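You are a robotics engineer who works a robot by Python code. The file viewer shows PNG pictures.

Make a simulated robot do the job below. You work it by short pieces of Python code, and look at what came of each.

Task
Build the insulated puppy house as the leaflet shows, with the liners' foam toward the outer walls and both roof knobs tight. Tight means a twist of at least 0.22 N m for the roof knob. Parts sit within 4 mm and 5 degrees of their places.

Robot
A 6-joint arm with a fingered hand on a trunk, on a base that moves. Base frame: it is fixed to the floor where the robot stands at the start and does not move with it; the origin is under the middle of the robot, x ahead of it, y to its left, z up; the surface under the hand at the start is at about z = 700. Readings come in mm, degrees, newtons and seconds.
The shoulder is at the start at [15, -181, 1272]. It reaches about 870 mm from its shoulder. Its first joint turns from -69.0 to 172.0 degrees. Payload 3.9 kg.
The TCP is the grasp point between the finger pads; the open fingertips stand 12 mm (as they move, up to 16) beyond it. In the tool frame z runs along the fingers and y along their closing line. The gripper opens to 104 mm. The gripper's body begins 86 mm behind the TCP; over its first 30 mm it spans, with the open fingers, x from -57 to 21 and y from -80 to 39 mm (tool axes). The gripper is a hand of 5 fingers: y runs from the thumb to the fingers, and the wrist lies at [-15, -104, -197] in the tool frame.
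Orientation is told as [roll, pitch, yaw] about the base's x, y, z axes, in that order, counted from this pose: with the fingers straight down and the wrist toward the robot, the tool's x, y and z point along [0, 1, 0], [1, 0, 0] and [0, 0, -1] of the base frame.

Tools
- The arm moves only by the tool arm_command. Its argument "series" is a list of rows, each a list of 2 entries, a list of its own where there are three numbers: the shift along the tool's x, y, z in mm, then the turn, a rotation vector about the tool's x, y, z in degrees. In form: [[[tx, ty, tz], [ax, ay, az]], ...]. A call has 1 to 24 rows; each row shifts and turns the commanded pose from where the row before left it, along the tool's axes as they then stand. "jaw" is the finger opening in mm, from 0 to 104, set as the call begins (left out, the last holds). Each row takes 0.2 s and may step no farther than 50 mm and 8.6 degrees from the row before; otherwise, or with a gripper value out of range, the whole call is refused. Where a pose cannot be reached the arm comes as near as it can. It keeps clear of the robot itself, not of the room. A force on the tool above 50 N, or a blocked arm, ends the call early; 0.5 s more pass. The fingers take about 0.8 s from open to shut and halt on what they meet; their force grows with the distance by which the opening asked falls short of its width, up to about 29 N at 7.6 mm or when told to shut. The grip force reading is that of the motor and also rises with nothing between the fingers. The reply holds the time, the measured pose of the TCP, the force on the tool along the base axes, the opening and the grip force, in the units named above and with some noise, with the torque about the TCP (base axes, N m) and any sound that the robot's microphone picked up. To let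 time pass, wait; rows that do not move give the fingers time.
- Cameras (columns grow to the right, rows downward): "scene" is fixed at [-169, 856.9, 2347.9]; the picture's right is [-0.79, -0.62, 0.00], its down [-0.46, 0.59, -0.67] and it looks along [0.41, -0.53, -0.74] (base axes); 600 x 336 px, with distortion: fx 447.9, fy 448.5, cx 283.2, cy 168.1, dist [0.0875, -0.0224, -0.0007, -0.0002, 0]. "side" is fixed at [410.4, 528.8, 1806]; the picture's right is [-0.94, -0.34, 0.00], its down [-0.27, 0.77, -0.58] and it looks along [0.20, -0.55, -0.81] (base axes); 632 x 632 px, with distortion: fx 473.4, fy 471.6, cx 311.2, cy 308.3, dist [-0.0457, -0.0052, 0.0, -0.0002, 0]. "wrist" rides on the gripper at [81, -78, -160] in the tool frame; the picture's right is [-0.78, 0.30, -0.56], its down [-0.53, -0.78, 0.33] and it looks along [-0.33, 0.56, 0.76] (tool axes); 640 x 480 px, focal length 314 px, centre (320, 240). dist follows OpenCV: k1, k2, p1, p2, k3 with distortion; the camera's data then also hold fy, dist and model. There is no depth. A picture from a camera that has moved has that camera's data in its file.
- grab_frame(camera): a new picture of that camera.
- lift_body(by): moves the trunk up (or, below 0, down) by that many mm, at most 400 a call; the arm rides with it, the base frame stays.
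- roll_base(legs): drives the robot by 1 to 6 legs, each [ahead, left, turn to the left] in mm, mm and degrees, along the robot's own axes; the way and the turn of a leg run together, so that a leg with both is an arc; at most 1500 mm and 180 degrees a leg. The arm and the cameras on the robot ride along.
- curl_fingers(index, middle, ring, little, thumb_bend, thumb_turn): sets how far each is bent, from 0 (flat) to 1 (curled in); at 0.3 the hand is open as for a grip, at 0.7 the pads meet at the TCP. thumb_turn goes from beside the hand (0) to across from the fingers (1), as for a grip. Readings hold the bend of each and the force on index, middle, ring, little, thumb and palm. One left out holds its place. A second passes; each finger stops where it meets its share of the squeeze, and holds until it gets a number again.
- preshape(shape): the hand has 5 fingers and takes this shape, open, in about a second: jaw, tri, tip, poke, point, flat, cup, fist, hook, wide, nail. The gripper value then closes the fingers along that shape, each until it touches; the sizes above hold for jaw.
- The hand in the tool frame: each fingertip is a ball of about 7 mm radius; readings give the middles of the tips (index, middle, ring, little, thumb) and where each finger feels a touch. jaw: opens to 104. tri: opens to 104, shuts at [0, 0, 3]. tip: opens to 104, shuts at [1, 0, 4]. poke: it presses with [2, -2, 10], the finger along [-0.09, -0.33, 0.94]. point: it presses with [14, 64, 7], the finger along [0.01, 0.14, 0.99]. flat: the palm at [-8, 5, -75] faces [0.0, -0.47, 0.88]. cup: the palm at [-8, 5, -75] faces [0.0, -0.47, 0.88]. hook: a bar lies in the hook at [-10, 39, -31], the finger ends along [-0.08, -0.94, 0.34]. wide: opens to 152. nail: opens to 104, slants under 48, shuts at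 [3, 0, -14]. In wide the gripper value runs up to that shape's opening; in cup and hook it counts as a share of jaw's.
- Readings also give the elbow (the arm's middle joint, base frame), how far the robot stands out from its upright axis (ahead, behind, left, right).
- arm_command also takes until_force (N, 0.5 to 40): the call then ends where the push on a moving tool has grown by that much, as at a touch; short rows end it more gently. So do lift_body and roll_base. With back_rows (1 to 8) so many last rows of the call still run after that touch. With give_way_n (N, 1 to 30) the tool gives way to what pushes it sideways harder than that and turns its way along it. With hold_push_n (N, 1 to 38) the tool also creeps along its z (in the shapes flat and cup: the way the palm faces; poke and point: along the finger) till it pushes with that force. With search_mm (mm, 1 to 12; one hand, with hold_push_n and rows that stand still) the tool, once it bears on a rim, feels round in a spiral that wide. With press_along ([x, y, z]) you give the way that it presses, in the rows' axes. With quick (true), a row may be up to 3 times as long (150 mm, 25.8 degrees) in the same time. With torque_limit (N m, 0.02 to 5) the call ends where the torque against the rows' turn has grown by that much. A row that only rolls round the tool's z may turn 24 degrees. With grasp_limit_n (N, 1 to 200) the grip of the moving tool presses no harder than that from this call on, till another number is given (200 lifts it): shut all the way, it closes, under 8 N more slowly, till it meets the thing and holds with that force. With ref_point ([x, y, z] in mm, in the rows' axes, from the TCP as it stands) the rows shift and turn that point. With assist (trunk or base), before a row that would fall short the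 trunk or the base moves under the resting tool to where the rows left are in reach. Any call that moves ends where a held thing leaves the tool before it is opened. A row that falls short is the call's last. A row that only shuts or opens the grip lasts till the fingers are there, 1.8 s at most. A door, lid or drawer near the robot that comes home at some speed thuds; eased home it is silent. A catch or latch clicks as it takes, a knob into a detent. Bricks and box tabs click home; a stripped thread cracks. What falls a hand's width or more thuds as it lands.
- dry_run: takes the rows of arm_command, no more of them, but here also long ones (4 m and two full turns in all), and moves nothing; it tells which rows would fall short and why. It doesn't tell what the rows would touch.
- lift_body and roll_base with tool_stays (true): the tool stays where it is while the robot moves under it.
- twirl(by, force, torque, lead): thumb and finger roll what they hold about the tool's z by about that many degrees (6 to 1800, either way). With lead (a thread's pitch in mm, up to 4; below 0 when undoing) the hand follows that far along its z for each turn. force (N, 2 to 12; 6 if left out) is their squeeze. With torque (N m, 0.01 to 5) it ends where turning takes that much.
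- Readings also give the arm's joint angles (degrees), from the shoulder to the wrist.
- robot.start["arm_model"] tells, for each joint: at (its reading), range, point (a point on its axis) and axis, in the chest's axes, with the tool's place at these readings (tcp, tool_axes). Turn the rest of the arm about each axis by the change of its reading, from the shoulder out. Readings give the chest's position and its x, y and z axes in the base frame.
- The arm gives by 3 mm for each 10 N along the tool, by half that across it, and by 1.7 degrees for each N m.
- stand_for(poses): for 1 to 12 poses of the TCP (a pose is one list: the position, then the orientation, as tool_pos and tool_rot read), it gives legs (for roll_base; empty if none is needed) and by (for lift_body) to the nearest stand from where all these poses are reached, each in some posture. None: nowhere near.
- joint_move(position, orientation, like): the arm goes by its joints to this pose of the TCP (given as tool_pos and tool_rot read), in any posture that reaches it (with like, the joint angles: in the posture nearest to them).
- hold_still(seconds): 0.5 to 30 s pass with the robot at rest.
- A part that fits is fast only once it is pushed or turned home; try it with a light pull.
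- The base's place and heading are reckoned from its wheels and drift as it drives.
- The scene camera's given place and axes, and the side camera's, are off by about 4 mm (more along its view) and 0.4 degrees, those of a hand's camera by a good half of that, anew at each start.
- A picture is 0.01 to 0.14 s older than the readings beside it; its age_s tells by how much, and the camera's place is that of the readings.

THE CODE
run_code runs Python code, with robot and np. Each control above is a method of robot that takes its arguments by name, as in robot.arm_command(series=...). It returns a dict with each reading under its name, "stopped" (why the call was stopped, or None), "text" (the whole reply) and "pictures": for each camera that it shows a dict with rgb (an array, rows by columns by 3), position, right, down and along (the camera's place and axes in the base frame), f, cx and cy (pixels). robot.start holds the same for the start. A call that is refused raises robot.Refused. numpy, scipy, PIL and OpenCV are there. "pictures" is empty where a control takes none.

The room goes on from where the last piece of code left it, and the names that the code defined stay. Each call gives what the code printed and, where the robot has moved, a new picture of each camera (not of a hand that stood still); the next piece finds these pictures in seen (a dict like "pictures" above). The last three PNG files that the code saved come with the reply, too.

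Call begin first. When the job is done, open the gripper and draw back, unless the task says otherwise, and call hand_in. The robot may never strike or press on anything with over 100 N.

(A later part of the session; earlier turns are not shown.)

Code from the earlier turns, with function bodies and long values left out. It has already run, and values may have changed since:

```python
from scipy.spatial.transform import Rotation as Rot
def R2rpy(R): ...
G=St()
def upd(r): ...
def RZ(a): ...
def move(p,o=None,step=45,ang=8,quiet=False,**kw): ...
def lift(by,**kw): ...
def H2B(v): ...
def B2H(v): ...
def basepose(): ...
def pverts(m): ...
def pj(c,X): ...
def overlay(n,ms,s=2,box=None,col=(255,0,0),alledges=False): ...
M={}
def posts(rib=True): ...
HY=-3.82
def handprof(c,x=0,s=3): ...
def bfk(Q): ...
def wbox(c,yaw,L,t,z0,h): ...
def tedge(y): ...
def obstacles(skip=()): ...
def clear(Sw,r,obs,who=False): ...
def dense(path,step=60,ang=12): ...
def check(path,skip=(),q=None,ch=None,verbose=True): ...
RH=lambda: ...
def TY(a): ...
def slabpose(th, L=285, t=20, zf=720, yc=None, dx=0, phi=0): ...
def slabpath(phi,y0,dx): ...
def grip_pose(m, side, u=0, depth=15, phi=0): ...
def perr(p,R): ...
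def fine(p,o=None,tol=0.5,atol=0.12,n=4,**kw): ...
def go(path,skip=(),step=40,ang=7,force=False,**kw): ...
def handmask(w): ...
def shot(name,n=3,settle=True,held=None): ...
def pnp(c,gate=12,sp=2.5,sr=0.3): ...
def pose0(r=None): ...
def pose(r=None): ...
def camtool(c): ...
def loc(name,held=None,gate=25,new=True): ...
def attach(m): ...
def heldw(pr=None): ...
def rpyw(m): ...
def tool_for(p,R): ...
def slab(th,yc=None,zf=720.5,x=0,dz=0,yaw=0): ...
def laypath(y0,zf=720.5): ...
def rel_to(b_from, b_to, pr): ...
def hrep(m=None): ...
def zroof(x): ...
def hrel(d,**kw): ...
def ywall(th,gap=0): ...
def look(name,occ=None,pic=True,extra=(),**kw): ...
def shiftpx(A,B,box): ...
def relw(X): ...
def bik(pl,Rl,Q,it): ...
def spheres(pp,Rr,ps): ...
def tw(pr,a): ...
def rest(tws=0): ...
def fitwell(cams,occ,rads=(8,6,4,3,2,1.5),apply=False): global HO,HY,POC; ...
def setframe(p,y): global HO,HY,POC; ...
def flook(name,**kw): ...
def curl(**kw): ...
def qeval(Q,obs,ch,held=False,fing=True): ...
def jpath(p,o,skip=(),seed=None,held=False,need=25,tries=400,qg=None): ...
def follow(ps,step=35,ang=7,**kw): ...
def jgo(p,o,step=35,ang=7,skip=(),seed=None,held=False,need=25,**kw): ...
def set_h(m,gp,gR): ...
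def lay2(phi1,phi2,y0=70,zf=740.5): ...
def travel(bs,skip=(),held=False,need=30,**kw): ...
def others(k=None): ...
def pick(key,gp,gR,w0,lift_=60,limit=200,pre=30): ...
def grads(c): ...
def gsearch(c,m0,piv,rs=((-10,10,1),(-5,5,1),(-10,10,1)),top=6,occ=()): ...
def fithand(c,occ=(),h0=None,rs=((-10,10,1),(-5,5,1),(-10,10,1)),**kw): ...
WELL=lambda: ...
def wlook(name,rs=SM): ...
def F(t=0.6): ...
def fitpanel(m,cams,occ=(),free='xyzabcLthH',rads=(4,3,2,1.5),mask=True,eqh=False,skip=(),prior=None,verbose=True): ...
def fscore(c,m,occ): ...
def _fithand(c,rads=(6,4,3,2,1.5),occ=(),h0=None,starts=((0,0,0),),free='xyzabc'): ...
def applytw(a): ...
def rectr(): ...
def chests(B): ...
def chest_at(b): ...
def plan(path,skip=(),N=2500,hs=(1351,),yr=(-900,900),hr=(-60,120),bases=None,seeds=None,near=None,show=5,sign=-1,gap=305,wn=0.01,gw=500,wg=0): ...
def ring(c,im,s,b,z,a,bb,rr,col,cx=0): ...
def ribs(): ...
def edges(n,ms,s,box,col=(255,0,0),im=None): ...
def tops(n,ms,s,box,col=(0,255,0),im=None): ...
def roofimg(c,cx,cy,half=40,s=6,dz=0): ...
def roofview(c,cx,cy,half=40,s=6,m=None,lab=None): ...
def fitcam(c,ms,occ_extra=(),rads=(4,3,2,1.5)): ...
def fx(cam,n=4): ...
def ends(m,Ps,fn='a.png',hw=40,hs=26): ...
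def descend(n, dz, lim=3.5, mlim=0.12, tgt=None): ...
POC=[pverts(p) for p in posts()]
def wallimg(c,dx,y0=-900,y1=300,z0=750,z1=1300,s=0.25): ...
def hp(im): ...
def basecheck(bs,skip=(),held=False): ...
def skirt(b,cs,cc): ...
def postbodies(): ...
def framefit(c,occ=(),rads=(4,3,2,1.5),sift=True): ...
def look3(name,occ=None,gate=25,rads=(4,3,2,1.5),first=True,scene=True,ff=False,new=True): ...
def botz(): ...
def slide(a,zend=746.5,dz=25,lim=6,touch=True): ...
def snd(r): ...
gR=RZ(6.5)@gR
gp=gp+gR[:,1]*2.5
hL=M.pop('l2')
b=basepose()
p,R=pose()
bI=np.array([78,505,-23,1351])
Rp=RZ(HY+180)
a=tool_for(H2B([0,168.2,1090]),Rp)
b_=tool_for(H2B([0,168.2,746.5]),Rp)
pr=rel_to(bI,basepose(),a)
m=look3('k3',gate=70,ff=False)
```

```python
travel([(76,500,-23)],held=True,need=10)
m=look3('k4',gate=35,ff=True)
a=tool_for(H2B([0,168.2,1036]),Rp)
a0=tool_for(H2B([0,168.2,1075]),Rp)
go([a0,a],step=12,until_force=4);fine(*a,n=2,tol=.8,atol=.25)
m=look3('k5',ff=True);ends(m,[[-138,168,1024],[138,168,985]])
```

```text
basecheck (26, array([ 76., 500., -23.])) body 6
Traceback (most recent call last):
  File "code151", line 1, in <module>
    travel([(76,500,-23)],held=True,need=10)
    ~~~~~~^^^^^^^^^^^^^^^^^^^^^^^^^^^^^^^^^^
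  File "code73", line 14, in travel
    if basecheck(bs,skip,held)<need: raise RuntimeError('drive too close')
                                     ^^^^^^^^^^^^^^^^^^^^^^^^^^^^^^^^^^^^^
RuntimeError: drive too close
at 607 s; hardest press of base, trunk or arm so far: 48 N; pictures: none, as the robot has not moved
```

```python
travel([(68,492,-23)],held=True,need=10)
m=look3('k4',gate=35,ff=True)
a=tool_for(H2B([0,168.2,1036]),Rp)
a0=tool_for(H2B([0,168.2,1075]),Rp)
check([a0,tool_for(H2B([0,168.2,746]),Rp)])
go([a0,a],step=12,until_force=4);fine(*a,n=2,tol=.8,atol=.25)
m=look3('k5',ff=True);ends(m,[[-138,168,1024],[138,168,985]])
```

```text
basecheck (28, array([ 68., 492., -23.])) body 15
t 609.9 pos [ 581.6 -118.5 1323.4] H [  -8.5  162.9 1323.4] rot [ 15.9  -2.2 -84.2] F [0.4, -0.8, -2.1] M [0.01, 0.03, 0.0] open 11.9 gf 29.4 ff [12.6, 9.3, 3.9, 0.0, 25.8, 0.0] J [ 84   6   0  40 -23 -88  54] | stop: None
base [ 74.5 489.9 -22.4]
reloc n 132 inl 128 med 0.31 shift at cam [-7.2 -0.1] yaw -0.24
D [-32.17, -74.89, -13.27] base [ 69.5 492.  -22.7]
pnp n 133 med 0.28 dp [ 1.7  0.8 -0.1] dr [-0.06, 0.11, -0.05]
tool corr [ 2.3 -0.1 -0.2] [0.02, 0.08, 0.06]
framefit n 70 132 med 0.19 [ 3.1 -0.   0.7] [0.04, 0.23, -0.09]
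scores [105, 105, 105, 90, 69, 105, 84] TCP in panel [  5.5   0.3 238.6] turn since last [-0.38, -0.53, -1.23]
TCP in panel [  2.9   0.6 237.2] turn [-0.33, -0.01, -0.85]
held: bottom ends [ 132.2  164.5 1087.5] [-149.1  153.1 1086.4] top ends [ 131.1  168.3 1324.5] [-150.3  157.5 1361.6] rpy(H) [0.93, 0.22, -177.67]
    [ 587.5 -114.1 1312.2] q [ 85.   5.   0.  35. -25. -86.  59.] ok True marg 28 det 1.05 clr 296 ('stud1', 17)
    [ 587.5 -114.1  983.2] q [ 59.   5.   0.  24. -29. -54.  77.] ok True marg 22 det 0.57 clr 70 ('post1', 14)
    [ 587.5 -114.1 1312.2] q [ 85.   5.   0.  35. -25. -86.  59.] ok True marg 28 det 1.05 clr 296 ('stud1', 17)
    [ 587.5 -114.1 1273.2] q [ 79.   5.   0.  40. -24. -86.  59.] ok True marg 28 det 1.13 clr 262 ('stud1', 17)
t 613.8 pos [ 588.3 -113.8 1273. ] H [  -2.1  168.  1273. ] rot [ 15.7  -1.3 -86.7] F [0.4, 0.3, -2.6] M [0.0, 0.0, -0.02] open 11.4 gf 29.3 ff [12.7, 9.7, 3.4, 0.1, 25.6, 0.0] J [ 79   5   0  40 -24 -85  59] | stop: None
fine err [ 0.2 -0.4 -0.5] [0.15, 0.11, -0.03] F [-0.6, -0.2, -2.4]
reloc n 129 inl 124 med 0.33 shift at cam [-1.1 -0.4] yaw 0.15
D [-33.12, -77.03, -13.12] base [ 67.  490.1 -22.5]
pnp n 129 med 0.27 dp [ 1.9 -0.6 -1.3] dr [0.03, 0.07, -0.04]
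tool corr [ 3.6 -0.9  0.8] [0.22, 0.13, -0.12]
framefit n 59 131 med 0.20 [ 2.7  0.1 -1. ] [0.0, 0.13, -0.11]
scores [56, 111, 111, 111, 70, 64, 76] TCP in panel [  4.9  -0.5 238.9] turn since last [-1.24, -0.42, -3.01]
TCP in panel [  3.5  -0.3 237.3] turn [-1.18, -0.33, -2.71]
held: bottom ends [ 140.2  165.4 1036.1] [-141.   178.9 1037.3] top ends [ 141.   160.8 1273.1] [-140.   173.5 1312.5] rpy(H) [-1.11, -0.25, 177.26]
at 615 s; hardest press of base, trunk or arm so far: 48 N; pictures: scene, wrist, side, a.png
```

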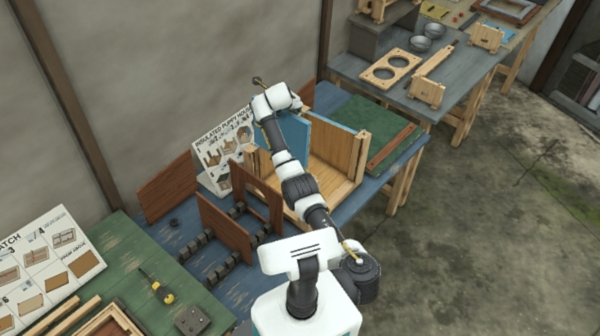

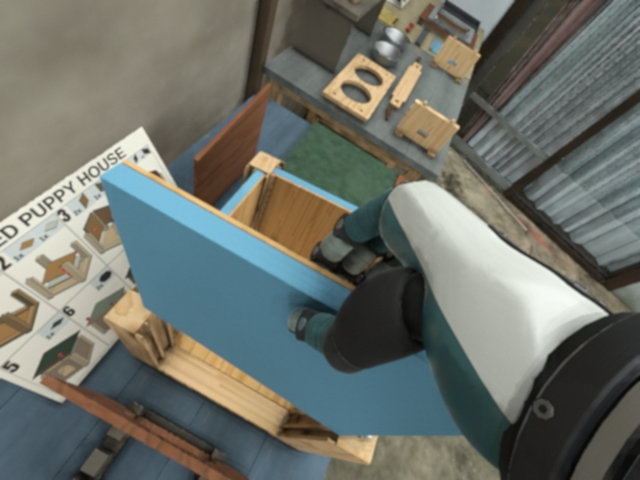

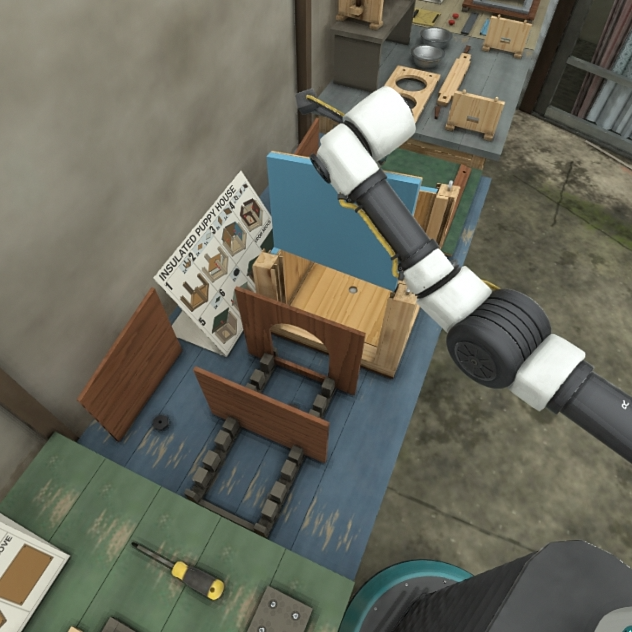

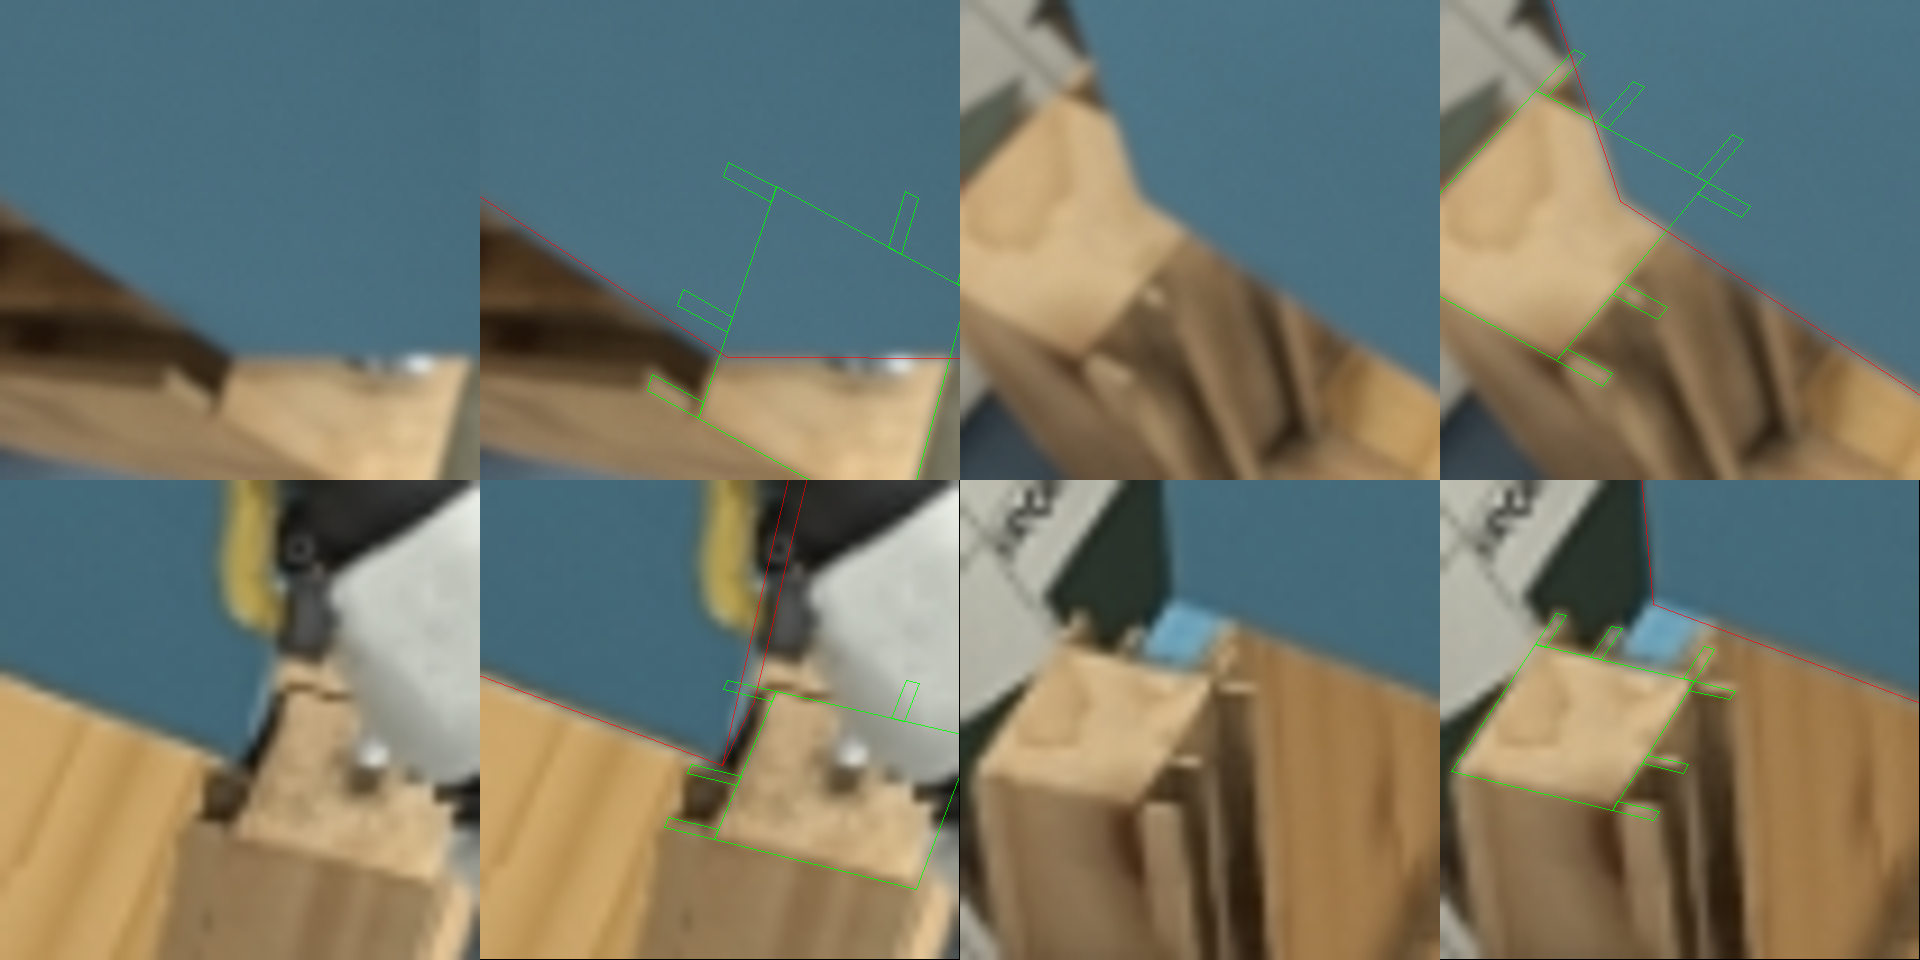

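```python
a=tool_for(H2B([0,168.2,1034]),Rp)
move(*a,step=2,ang=0.5,until_force=4);upd(robot.hold_still(seconds=1))
m=look3('k6',ff=True);ends(m,[[-138,168,1024],[138,168,985]]);print(G.r['fingertips'],G.r['finger forces'])
```

```text
t 616.5 pos [ 588.  -112.4 1270.6] H [  -2.6  169.4 1270.6] rot [ 15.5  -1.9 -84.4] F [0.3, 0.0, -2.5] M [-0.01, -0.03, 0.01] open 12.1 gf 28.6 ff [12.2, 10.1, 3.9, 0.1, 26.3, 0.1] J [ 76   6   0  44 -23 -85  56] | stop: None
reloc n 141 inl 138 med 0.31 shift at cam [ 0.5 -1.5] yaw -0.02
D [-32.67, -78.29, -13.14] base [ 67.6 488.9 -22.5]
pnp n 140 med 0.29 dp [ 2.   0.  -0.1] dr [-0.01, 0.14, -0.04]
tool corr [ 2.2  0.7 -0.6] [0.08, -0.04, -0.02]
framefit n 59 140 med 0.20 [3.5 0.5 0.1] [-0.01, 0.24, -0.13]
scores [123, 123, 124, 124, 69, 85, 71] TCP in panel [  4.9  -0.5 239. ] turn since last [0.03, 0.1, 0.96]
TCP in panel [  3.   -0.3 237.5] turn [0.07, 0.31, 1.3]
held: bottom ends [ 141.3  172.4 1032.2] [-140.1  167.4 1031.5] top ends [ 140.8  171.5 1269.2] [-140.7  166.3 1306.7] rpy(H) [-0.21, 0.13, -178.98]
[[5.9, 14.2, 3.1], [-10.9, 11.6, 4.0], [-26.6, 10.3, 0.1], [-42.3, 10.2, -12.0], [0.9, -14.9, 3.6]] [12.2, 10.6, 3.9, 0.0, 26.6, 0.1]
at 618 s; hardest press of base, trunk or arm so far: 48 N; pictures: scene, wrist, side, a.png
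```

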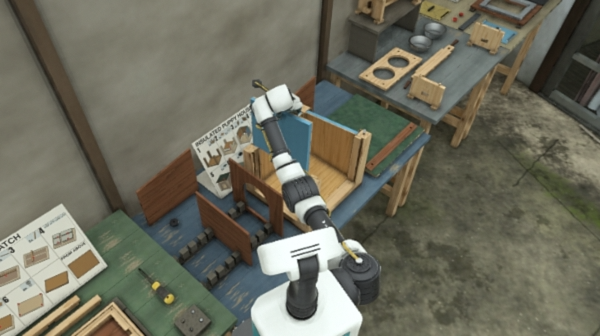

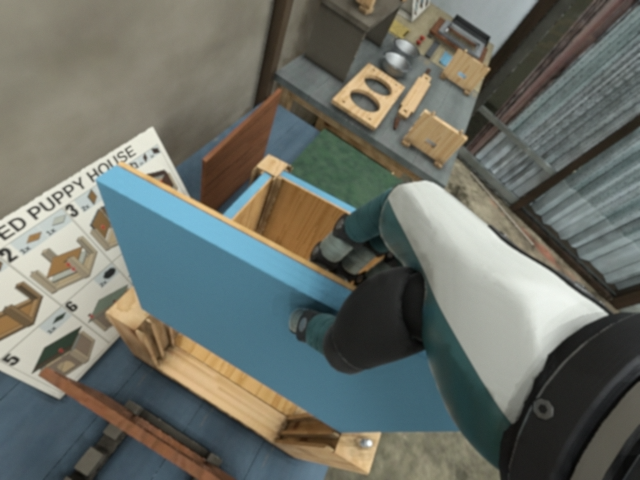

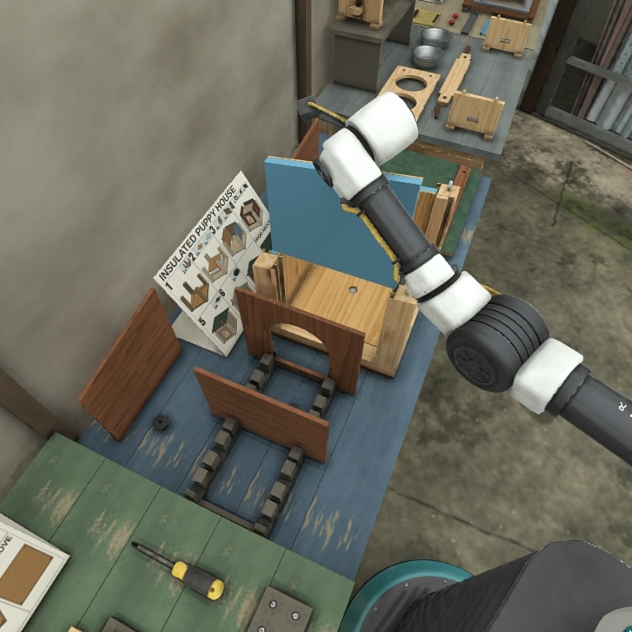

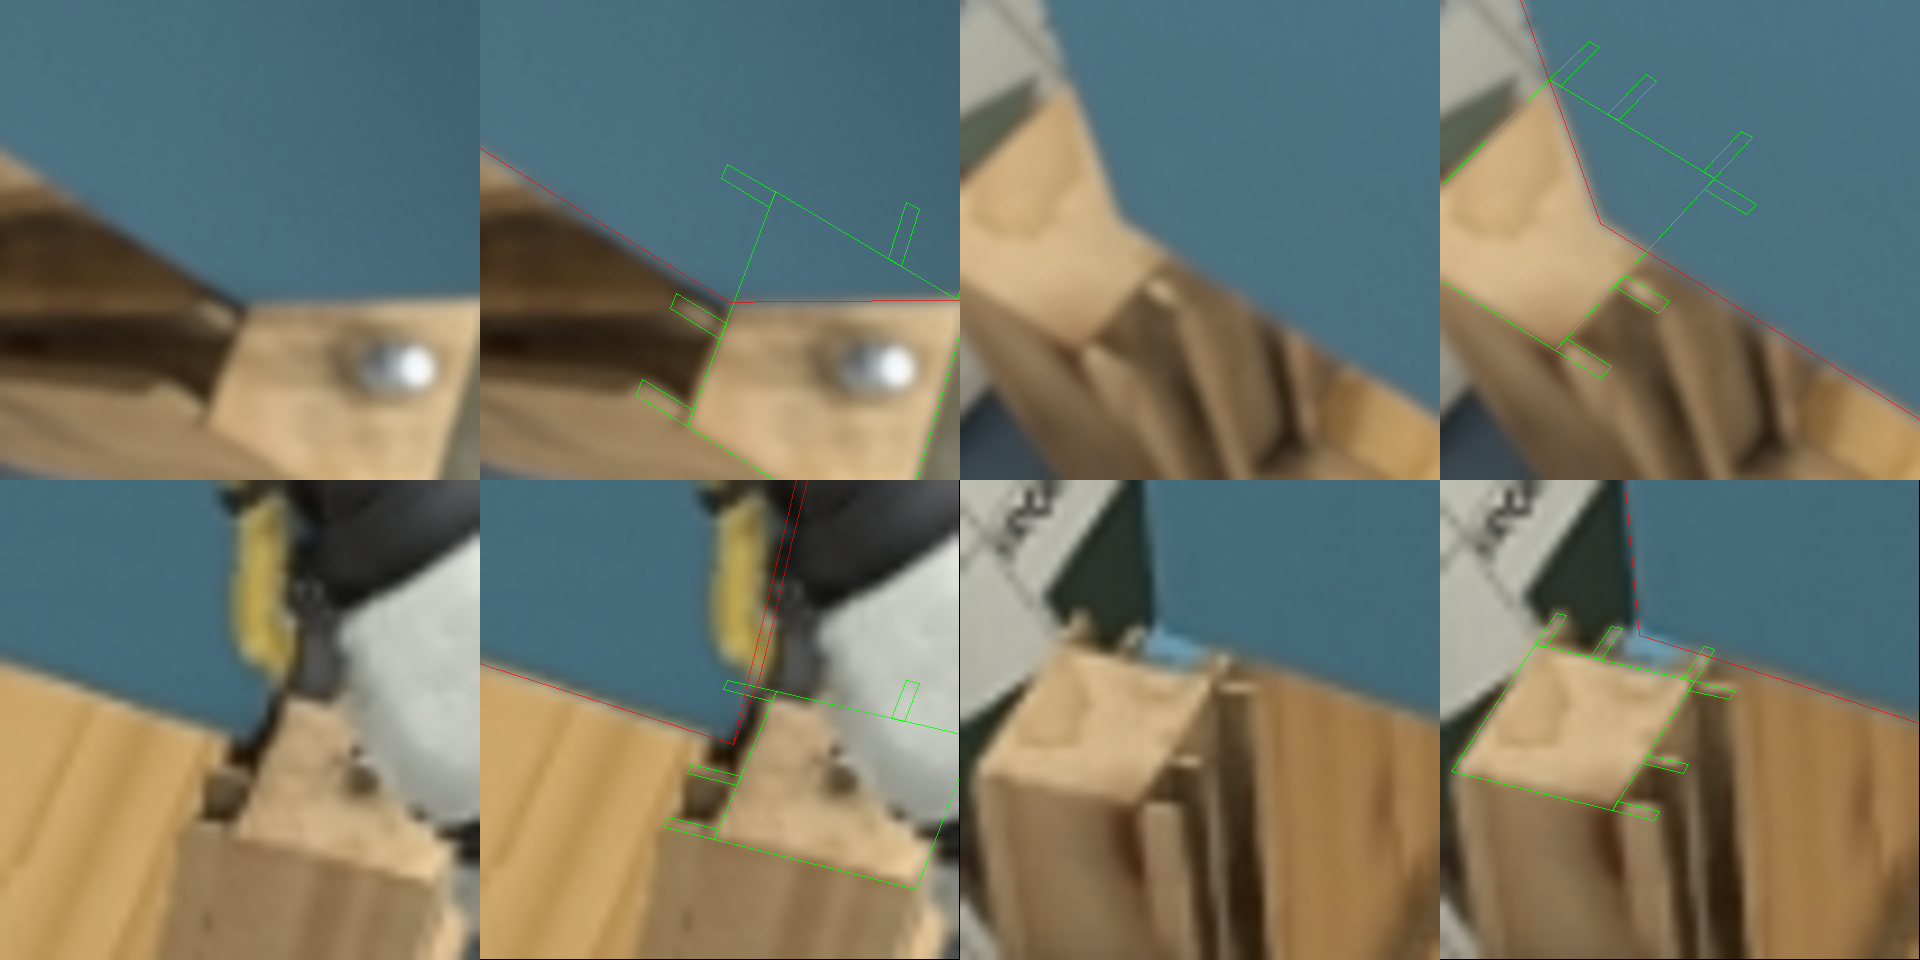

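```python
def quickfit():
    r=upd(robot.hold_still(seconds=0.5))
    c=shot('tmp',n=1,settle=False,held=heldw());h0=G.h
    p,R=camtool(c);m0={'p':p+R@h0['p'],'R':R@h0['R'],'d':h0['d'].copy()}
    m=fitpanel(m0,[c],occ=POC,free='xyzabc',rads=(6,4,3,2),verbose=False,prior=(p,h0['R'].T@(-h0['p']),60))
    h={'p':R.T@(m['p']-p),'R':R.T@m['R'],'d':m['d'].copy()}
    print(G.r['time_s'],np.degrees(Rot.from_matrix(h0['R'].T@h['R']).as_rotvec()).round(2).tolist(),G.r['finger forces']);return h
for i in range(8): h=quickfit()
```

```text
618.5 [-0.04, -0.14, -0.17] [12.1, 10.5, 3.9, 0.0, 26.7, 0.0]
619.0 [-0.04, -0.13, -0.17] [12.1, 10.6, 3.8, 0.0, 26.6, 0.1]
619.5 [-0.04, -0.14, -0.16] [12.1, 10.6, 4.0, 0.0, 26.6, 0.1]
620.0 [-0.04, -0.13, -0.17] [12.1, 10.7, 3.9, 0.0, 26.7, 0.0]
620.5 [-0.04, -0.14, -0.16] [12.2, 10.6, 3.9, 0.0, 26.7, 0.0]
621.0 [-0.04, -0.14, -0.17] [12.2, 10.6, 3.8, 0.0, 26.5, 0.0]
621.5 [-0.03, -0.14, -0.17] [12.0, 10.6, 3.9, 0.0, 26.7, 0.1]
622.1 [-0.04, -0.14, -0.17] [12.1, 10.6, 3.9, 0.1, 26.5, 0.0]
at 622 s; hardest press of base, trunk or arm so far: 48 N; pictures: scene, wrist, side
```

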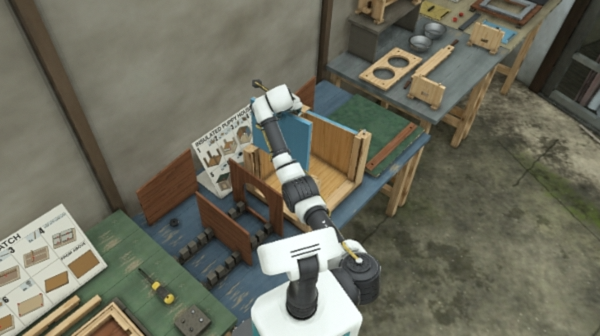

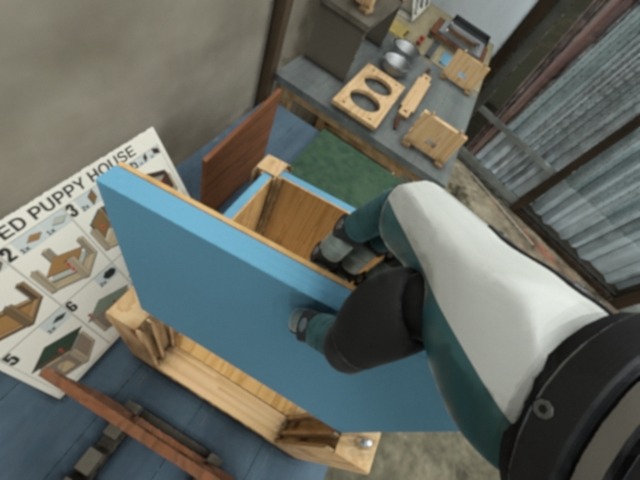

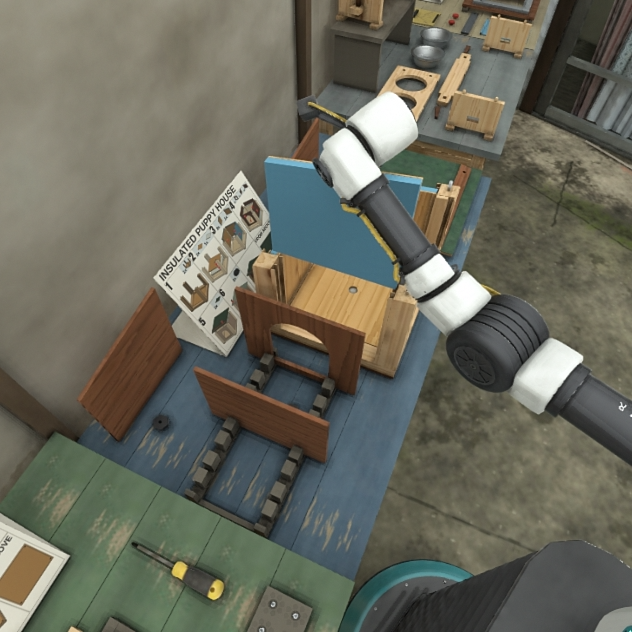

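```python
p,R=pose();a=(p+RH()@[0.3,0.3,0],R)
descend(3,6,tgt=a)
m=look3('k7',ff=True);ends(m,[[-138,168,1024],[138,168,985]])
```

```text
z 1262.8 bot [ 141.7  171.5 1025.7] [-139.7  166.5 1025. ] F [0.2, -0.3, -2.1] M [0.01, -0.03, -0.02] 
z 1260.2 bot [ 139.7  172.5 1023.1] [-141.7  167.5 1022.4] F [0.7, -0.3, -0.9] M [0.02, 0.01, -0.01] stopped in row 3: the force on the tool changed by as much as was asked; the commanded pose now lies on the row's line, as far along as the tool got
reloc n 138 inl 133 med 0.37 shift at cam [3.1 1.8] yaw -0.17
D [-29.68, -74.52, -13.31] base [ 72.3 492.3 -22.7]
pnp n 136 med 0.32 dp [-0.3  0.8  1.2] dr [-0.04, 0.04, -0.02]
tool corr [ 0.8 -1.3 -0.7] [0.04, 0.02, 0.09]
framefit n 60 135 med 0.20 [0.2 0.8 1.7] [-0.0, 0.08, -0.06]
scores [117, 117, 117, 117, 82, 116, 73] TCP in panel [  4.1  -0.1 239.1] turn since last [0.64, -1.59, 0.55]
TCP in panel [  2.5   0.1 237.5] turn [0.68, -1.43, 0.83]
held: bottom ends [ 134.   171.9 1019.6] [-147.2  162.9 1026. ] top ends [ 139.4  173.9 1256.5] [-141.1  165.3 1301.1] rpy(H) [0.45, -1.3, -178.17]
at 625 s; hardest press of base, trunk or arm so far: 48 N; pictures: scene, wrist, side, a.png
```

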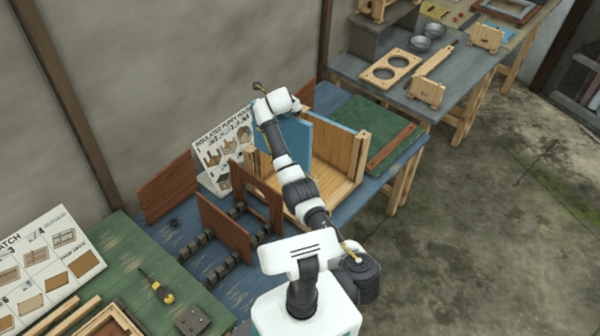

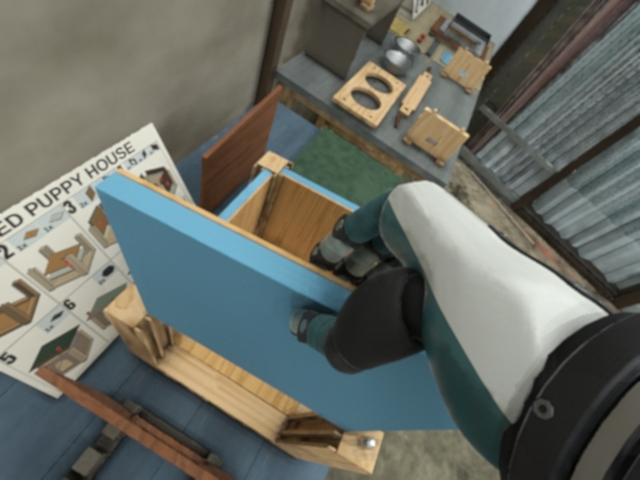

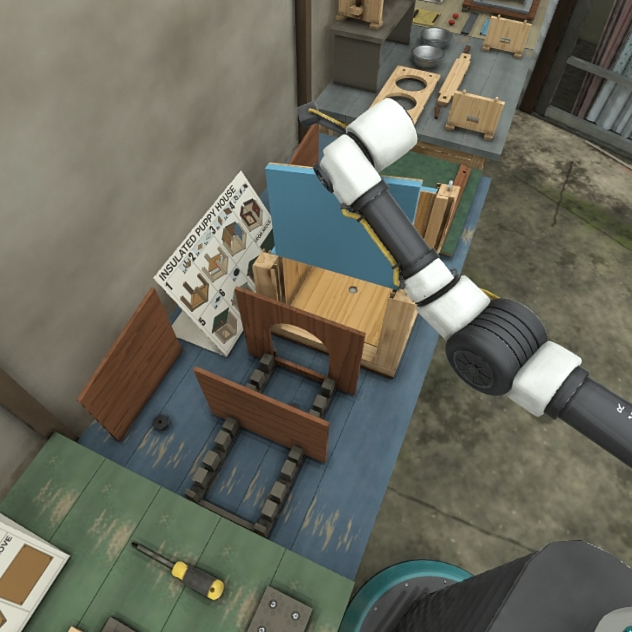

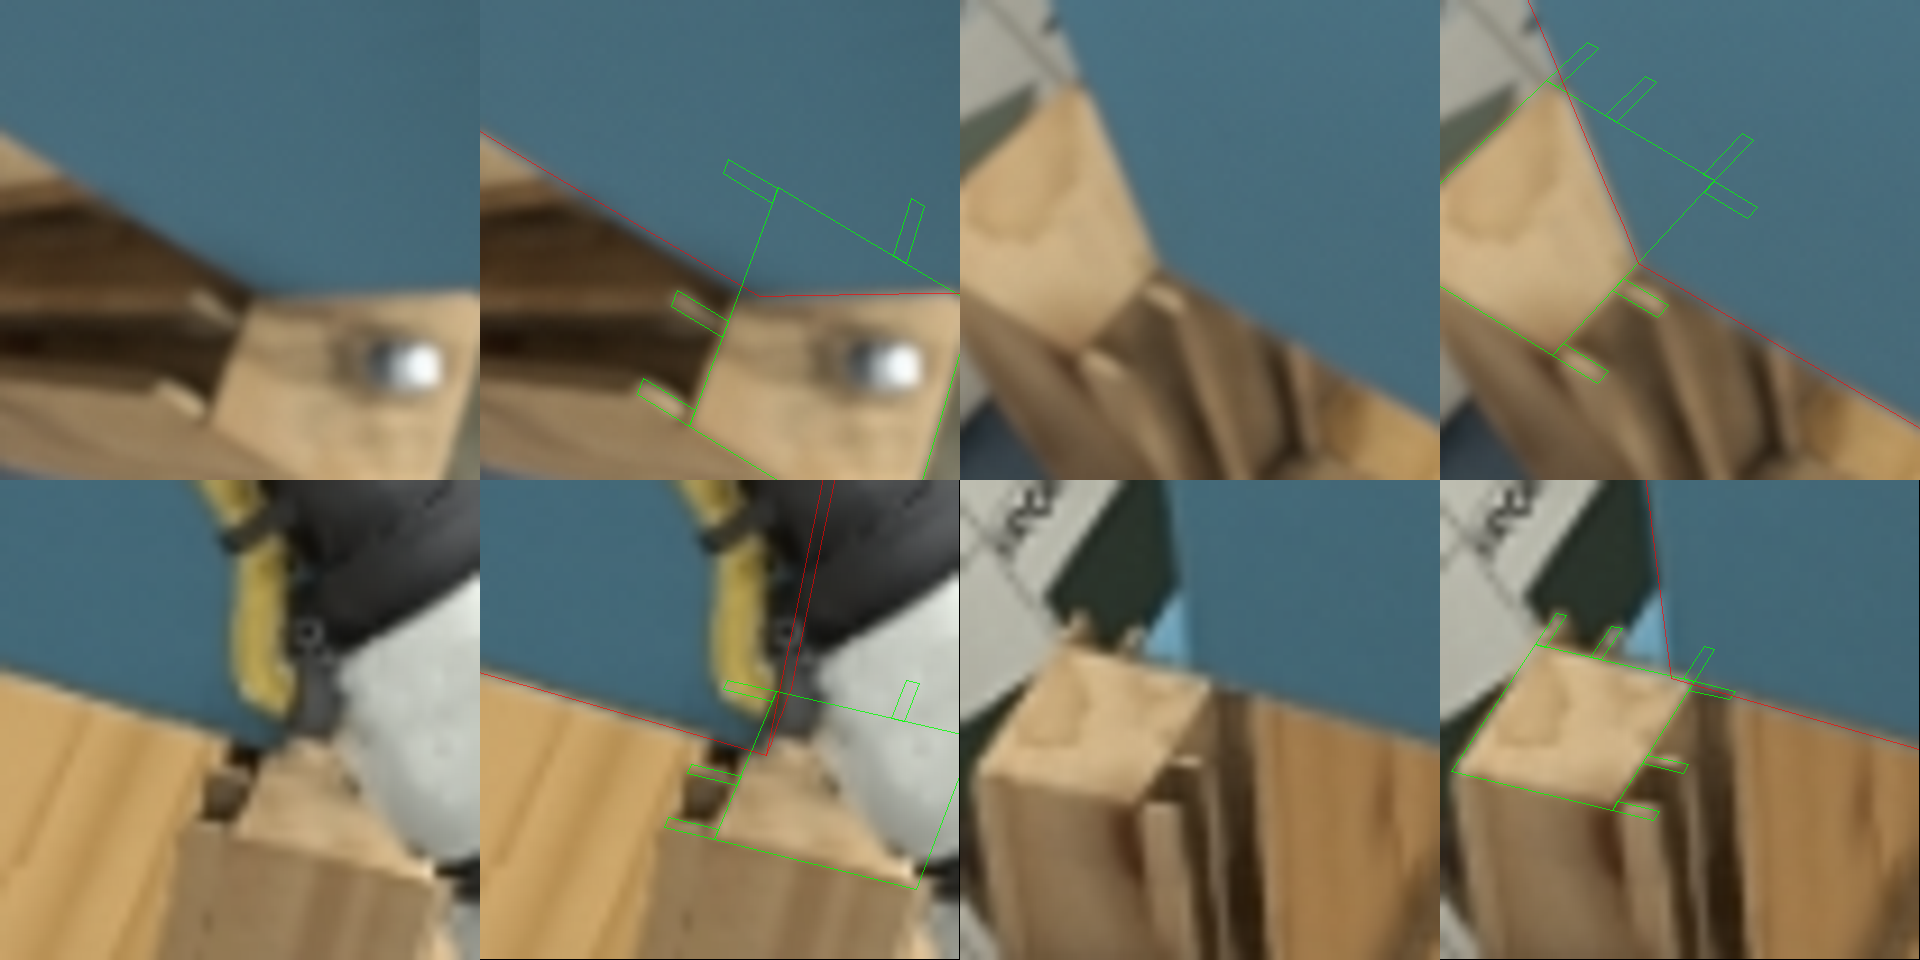

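```python
import io,contextlib
def quietly(f,*a,**k):
    b=io.StringIO()
    with contextlib.redirect_stdout(b): r=f(*a,**k)
    for l in b.getvalue().splitlines():
        if '>>' in l: print(l)
    return r
def corners(m=None):
    V=np.array([B2H(v) for v in pverts(m or heldw())]);return V[:2].mean(0),V[2:4].mean(0)
def qlook(name='q',**kw):
    upd(robot.hold_still(seconds=0.5))
    m=quietly(look3,name,ff=True,**kw);G.m=m;A,B=corners(m)
    print('  ends',A,B,'rpy',Rot.from_matrix(RZ(-HY)@m['R']).as_euler('xyz',degrees=True).round(2).tolist(),'pin',G.h['R'].T@(-G.h['p']),'F',G.r['mean force']);return m
def servo(i,tgt,tol=(1.8,0.8),n=6,gain=0.85):
    # bring bottom corner i to tgt (H coords) by pure shifts; tol=(x,y)
    for k in range(n):
        m=qlook();e=np.array(tgt)-corners(m)[i]
        if abs(e[0])<tol[0] and abs(e[1])<tol[1] and abs(e[2])<3.5: return True
        p,R=pose();r=move(p+RH()@e*gain,R,step=2,quiet=True,until_force=4)
    return False
p,R=pose();move(p+[0,0,6],R,step=2,quiet=True)
m=qlook()
a=tool_for(H2B([0.5,168.2,1030]),Rp);move(*a,step=2,ang=0.3,quiet=True,until_force=4)
ok=servo(1,[-140,168.2,1028.5]);print(ok)
if ok:
    p,R=pose();r=move(p+[0,0,-13],R,step=2.5,until_force=4)
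    m=qlook('k8')
ends(G.m,[[-138,168,1024],[138,168,985]])
```

```text
ends [ 140.4  172.7 1028. ] [-140.9  161.4 1028. ] rpy [0.71, -0.01, -177.71] pin [  1.8   0.1 237.5] F [-0.05, 0.02, -2.02]
  ends [ 141.7  167.6 1030.2] [-139.7  159.7 1029.3] rpy [1.16, 0.2, -178.41] pin [  2.4   0.6 237.6] F [-0.58, -0.28, -2.17]
  ends [ 142.2  174.4 1030. ] [-139.2  166.3 1028.7] rpy [1.52, 0.28, -178.36] pin [  3.6   0.8 237.2] F [0.38, 0.0, -2.38]
  ends [ 141.1  174.6 1029.7] [-140.4  170.  1028.8] rpy [1.32, 0.19, -179.06] pin [  3.5   0.8 237.1] F [-0.12, 0.13, -1.78]
  ends [ 141.1  172.7 1030. ] [-140.4  168.2 1029. ] rpy [1.3, 0.2, -179.08] pin [  3.5   0.8 237.1] F [-0.14, -0.21, -1.93]
True
t 637.4 pos [ 588.1 -106.8 1259.4] H [  -2.9  175.  1259.4] rot [ 15.6  -1.7 -86.4] F [1.0, -0.3, -0.2] M [-0.04, 0.04, 0.02] open 12.0 gf 29.5 ff [12.7, 9.6, 3.4, 0.0, 25.6, 0.1] J [ 75   5   0  44 -24 -86  59] | stop: stopped in row 5: the force on the tool changed by as much as was asked; the commanded pose now lies on the row's line, as far along as the tool got
  ends [ 137.8  165.9 1021.6] [-143.5  174.6 1025.3] rpy [1.53, -0.75, 178.23] pin [  3.9   0.7 237. ] F [1.96, 0.06, 0.39]
at 638 s; hardest press of base, trunk or arm so far: 48 N; pictures: scene, wrist, side, a.png
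```

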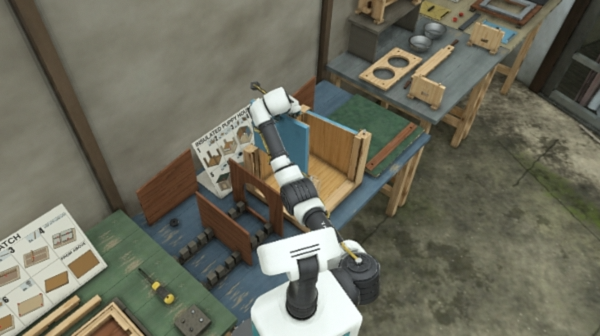

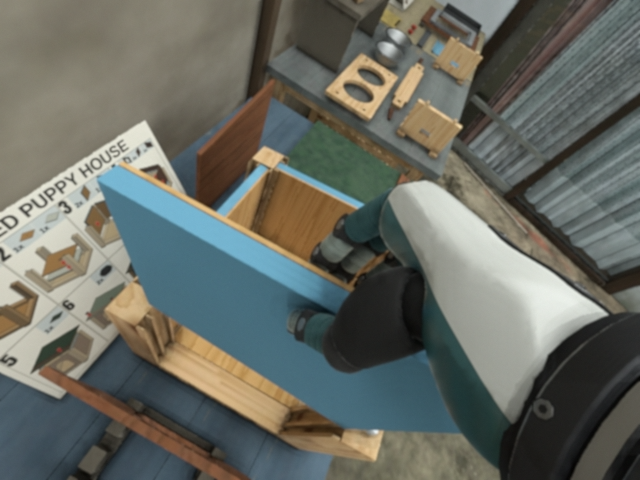

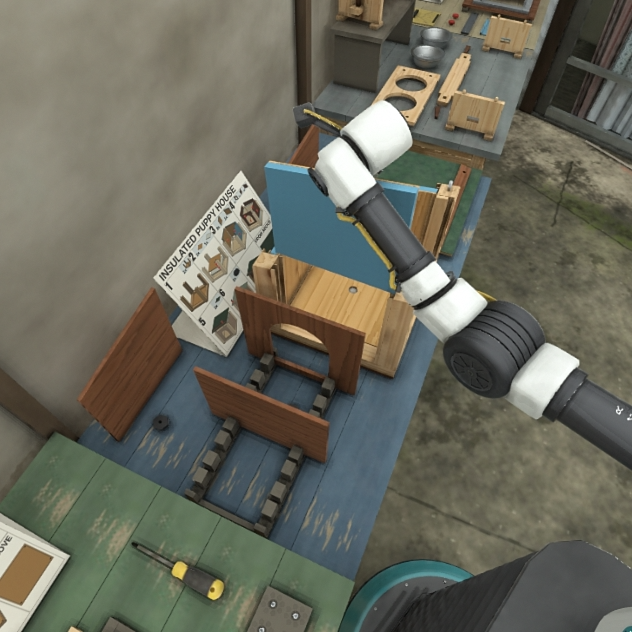

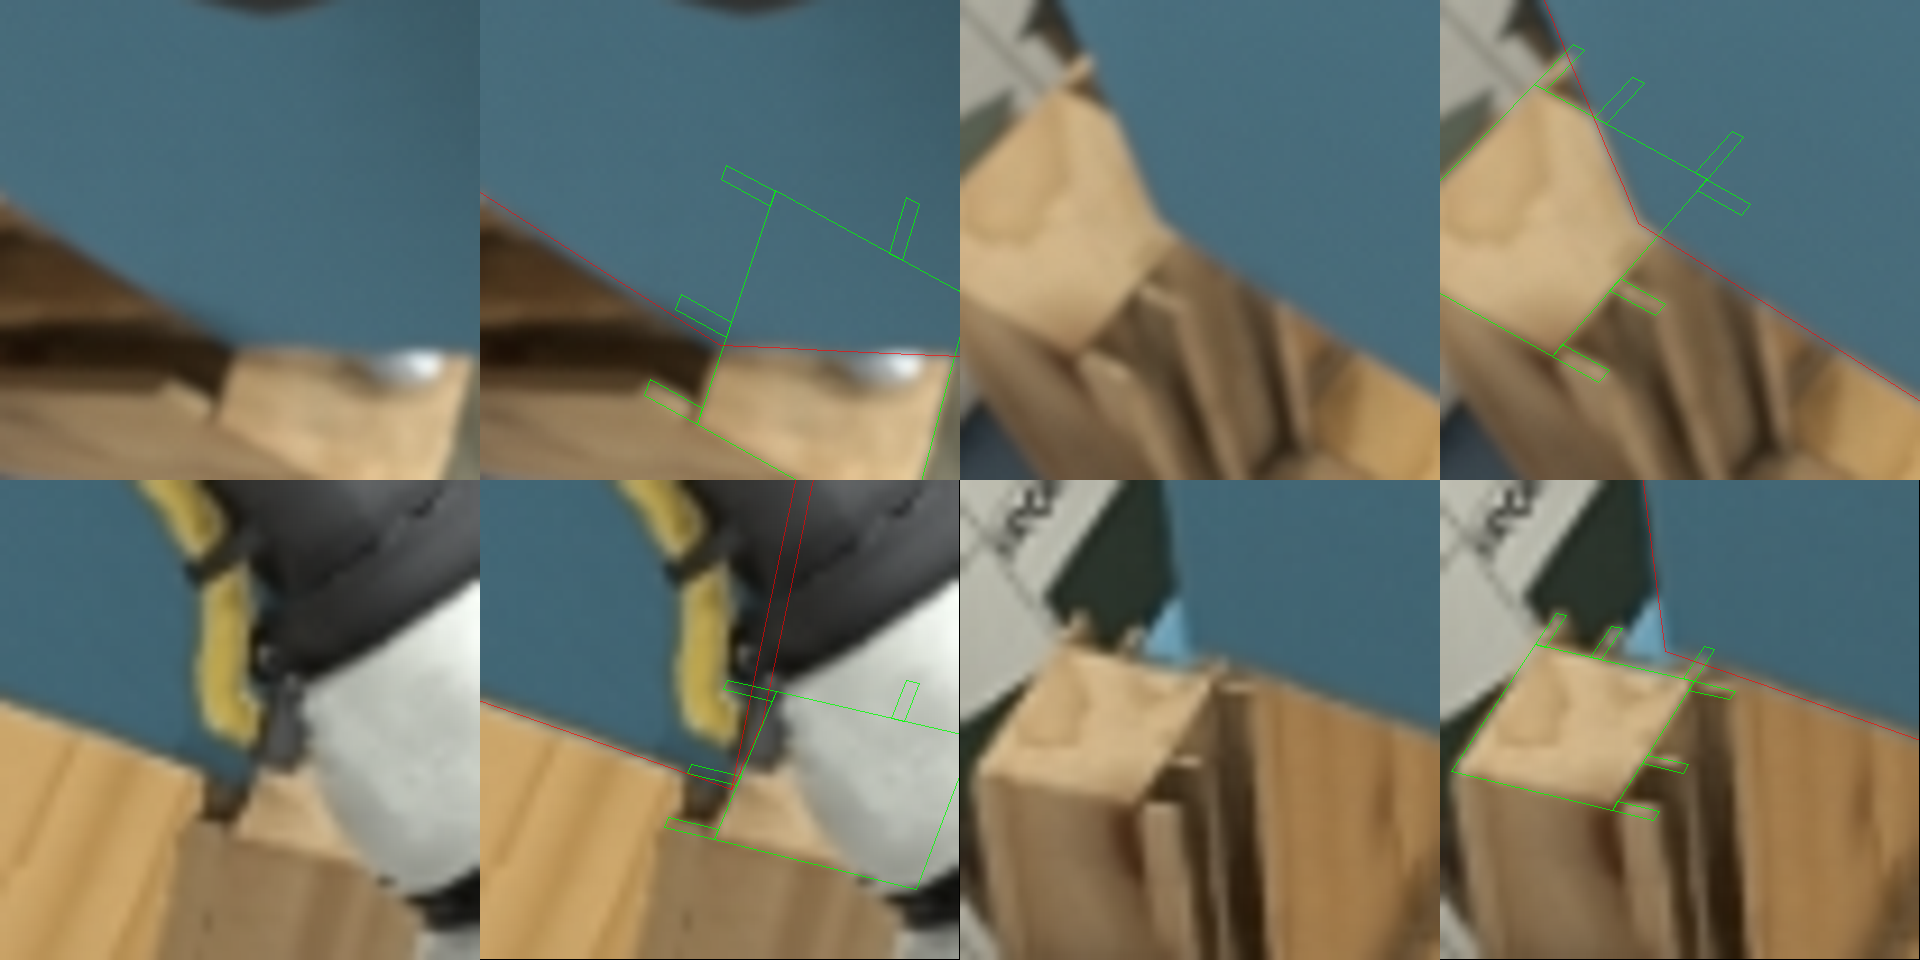

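```python
def qlook(name='q',**kw):
    upd(robot.hold_still(seconds=0.5))
    m=quietly(look3,name,ff=True,**kw);G.m=m;A,B=corners(m)
    print('  ends',A,B,'rpy',Rot.from_matrix(RZ(-HY)@m['R']).as_euler('xyz',degrees=True).round(2).tolist(),'pin',G.h['R'].T@(-G.h['p']),'tool',R2rpy(pose()[1]),'F',G.r['mean force']);return m
def tl(by,lim=4):
    r=upd(robot.lift_body(by=by,until_force=lim));snd(r);print('trunk',by,'z',pose()[0][2].round(1),'F',r['wrist_force'],'STOP' if r['stopped'] else '');return r
p,R=pose();move(p+RH()@[1,-2,7],R,step=2,quiet=True)
ok=servo(1,[-140,168.2,1029]);print(ok)
if ok:
    tl(-13)
    m=qlook('k9')
ends(G.m,[[-138,168,1024],[138,168,985]])
```

```text
ends [ 140.9  165.4 1029.5] [-140.5  174.3 1030.5] rpy [1.17, -0.2, 178.18] pin [  3.5   0.6 237.3] tool [ 15.5  -1.7 -86.4] F [-0.15, -0.4, -2.24]
  ends [ 144.2  164.  1028.9] [-137.2  161.8 1027.1] rpy [1.47, 0.36, -179.54] pin [  3.6   0.7 237.3] tool [ 15.5  -1.6 -86.4] F [-0.06, 0.32, -1.45]
  ends [ 136.2  170.3 1028.2] [-145.3  172.7 1032. ] rpy [0.57, -0.78, 179.51] pin [  3.    0.4 237.7] tool [ 15.5  -1.7 -86.4] F [0.03, 0.16, -1.46]
  ends [ 143.5  167.  1027.1] [-138.   167.9 1028.6] rpy [0.81, -0.31, 179.82] pin [  3.    0.5 237.5] tool [ 15.5  -1.7 -86.4] F [0.0, 0.11, -2.0]
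  ends [ 142.1  167.4 1027.2] [-139.4  168.5 1028.8] rpy [0.78, -0.33, 179.78] pin [  3.2   0.5 237.6] tool [ 15.5  -1.7 -86.4] F [0.07, -0.22, -1.41]
True
trunk -13 z 1254.1 F [-0.1, 0.4, -1.9] 
  ends [ 141.3  166.8 1015. ] [-140.2  167.7 1016.8] rpy [0.81, -0.38, 179.82] pin [  3.3   0.4 237.5] tool [ 15.5  -1.7 -86.4] F [0.04, -0.18, -1.99]
at 652 s; hardest press of base, trunk or arm so far: 48 N; pictures: scene, wrist, side, a.png
```

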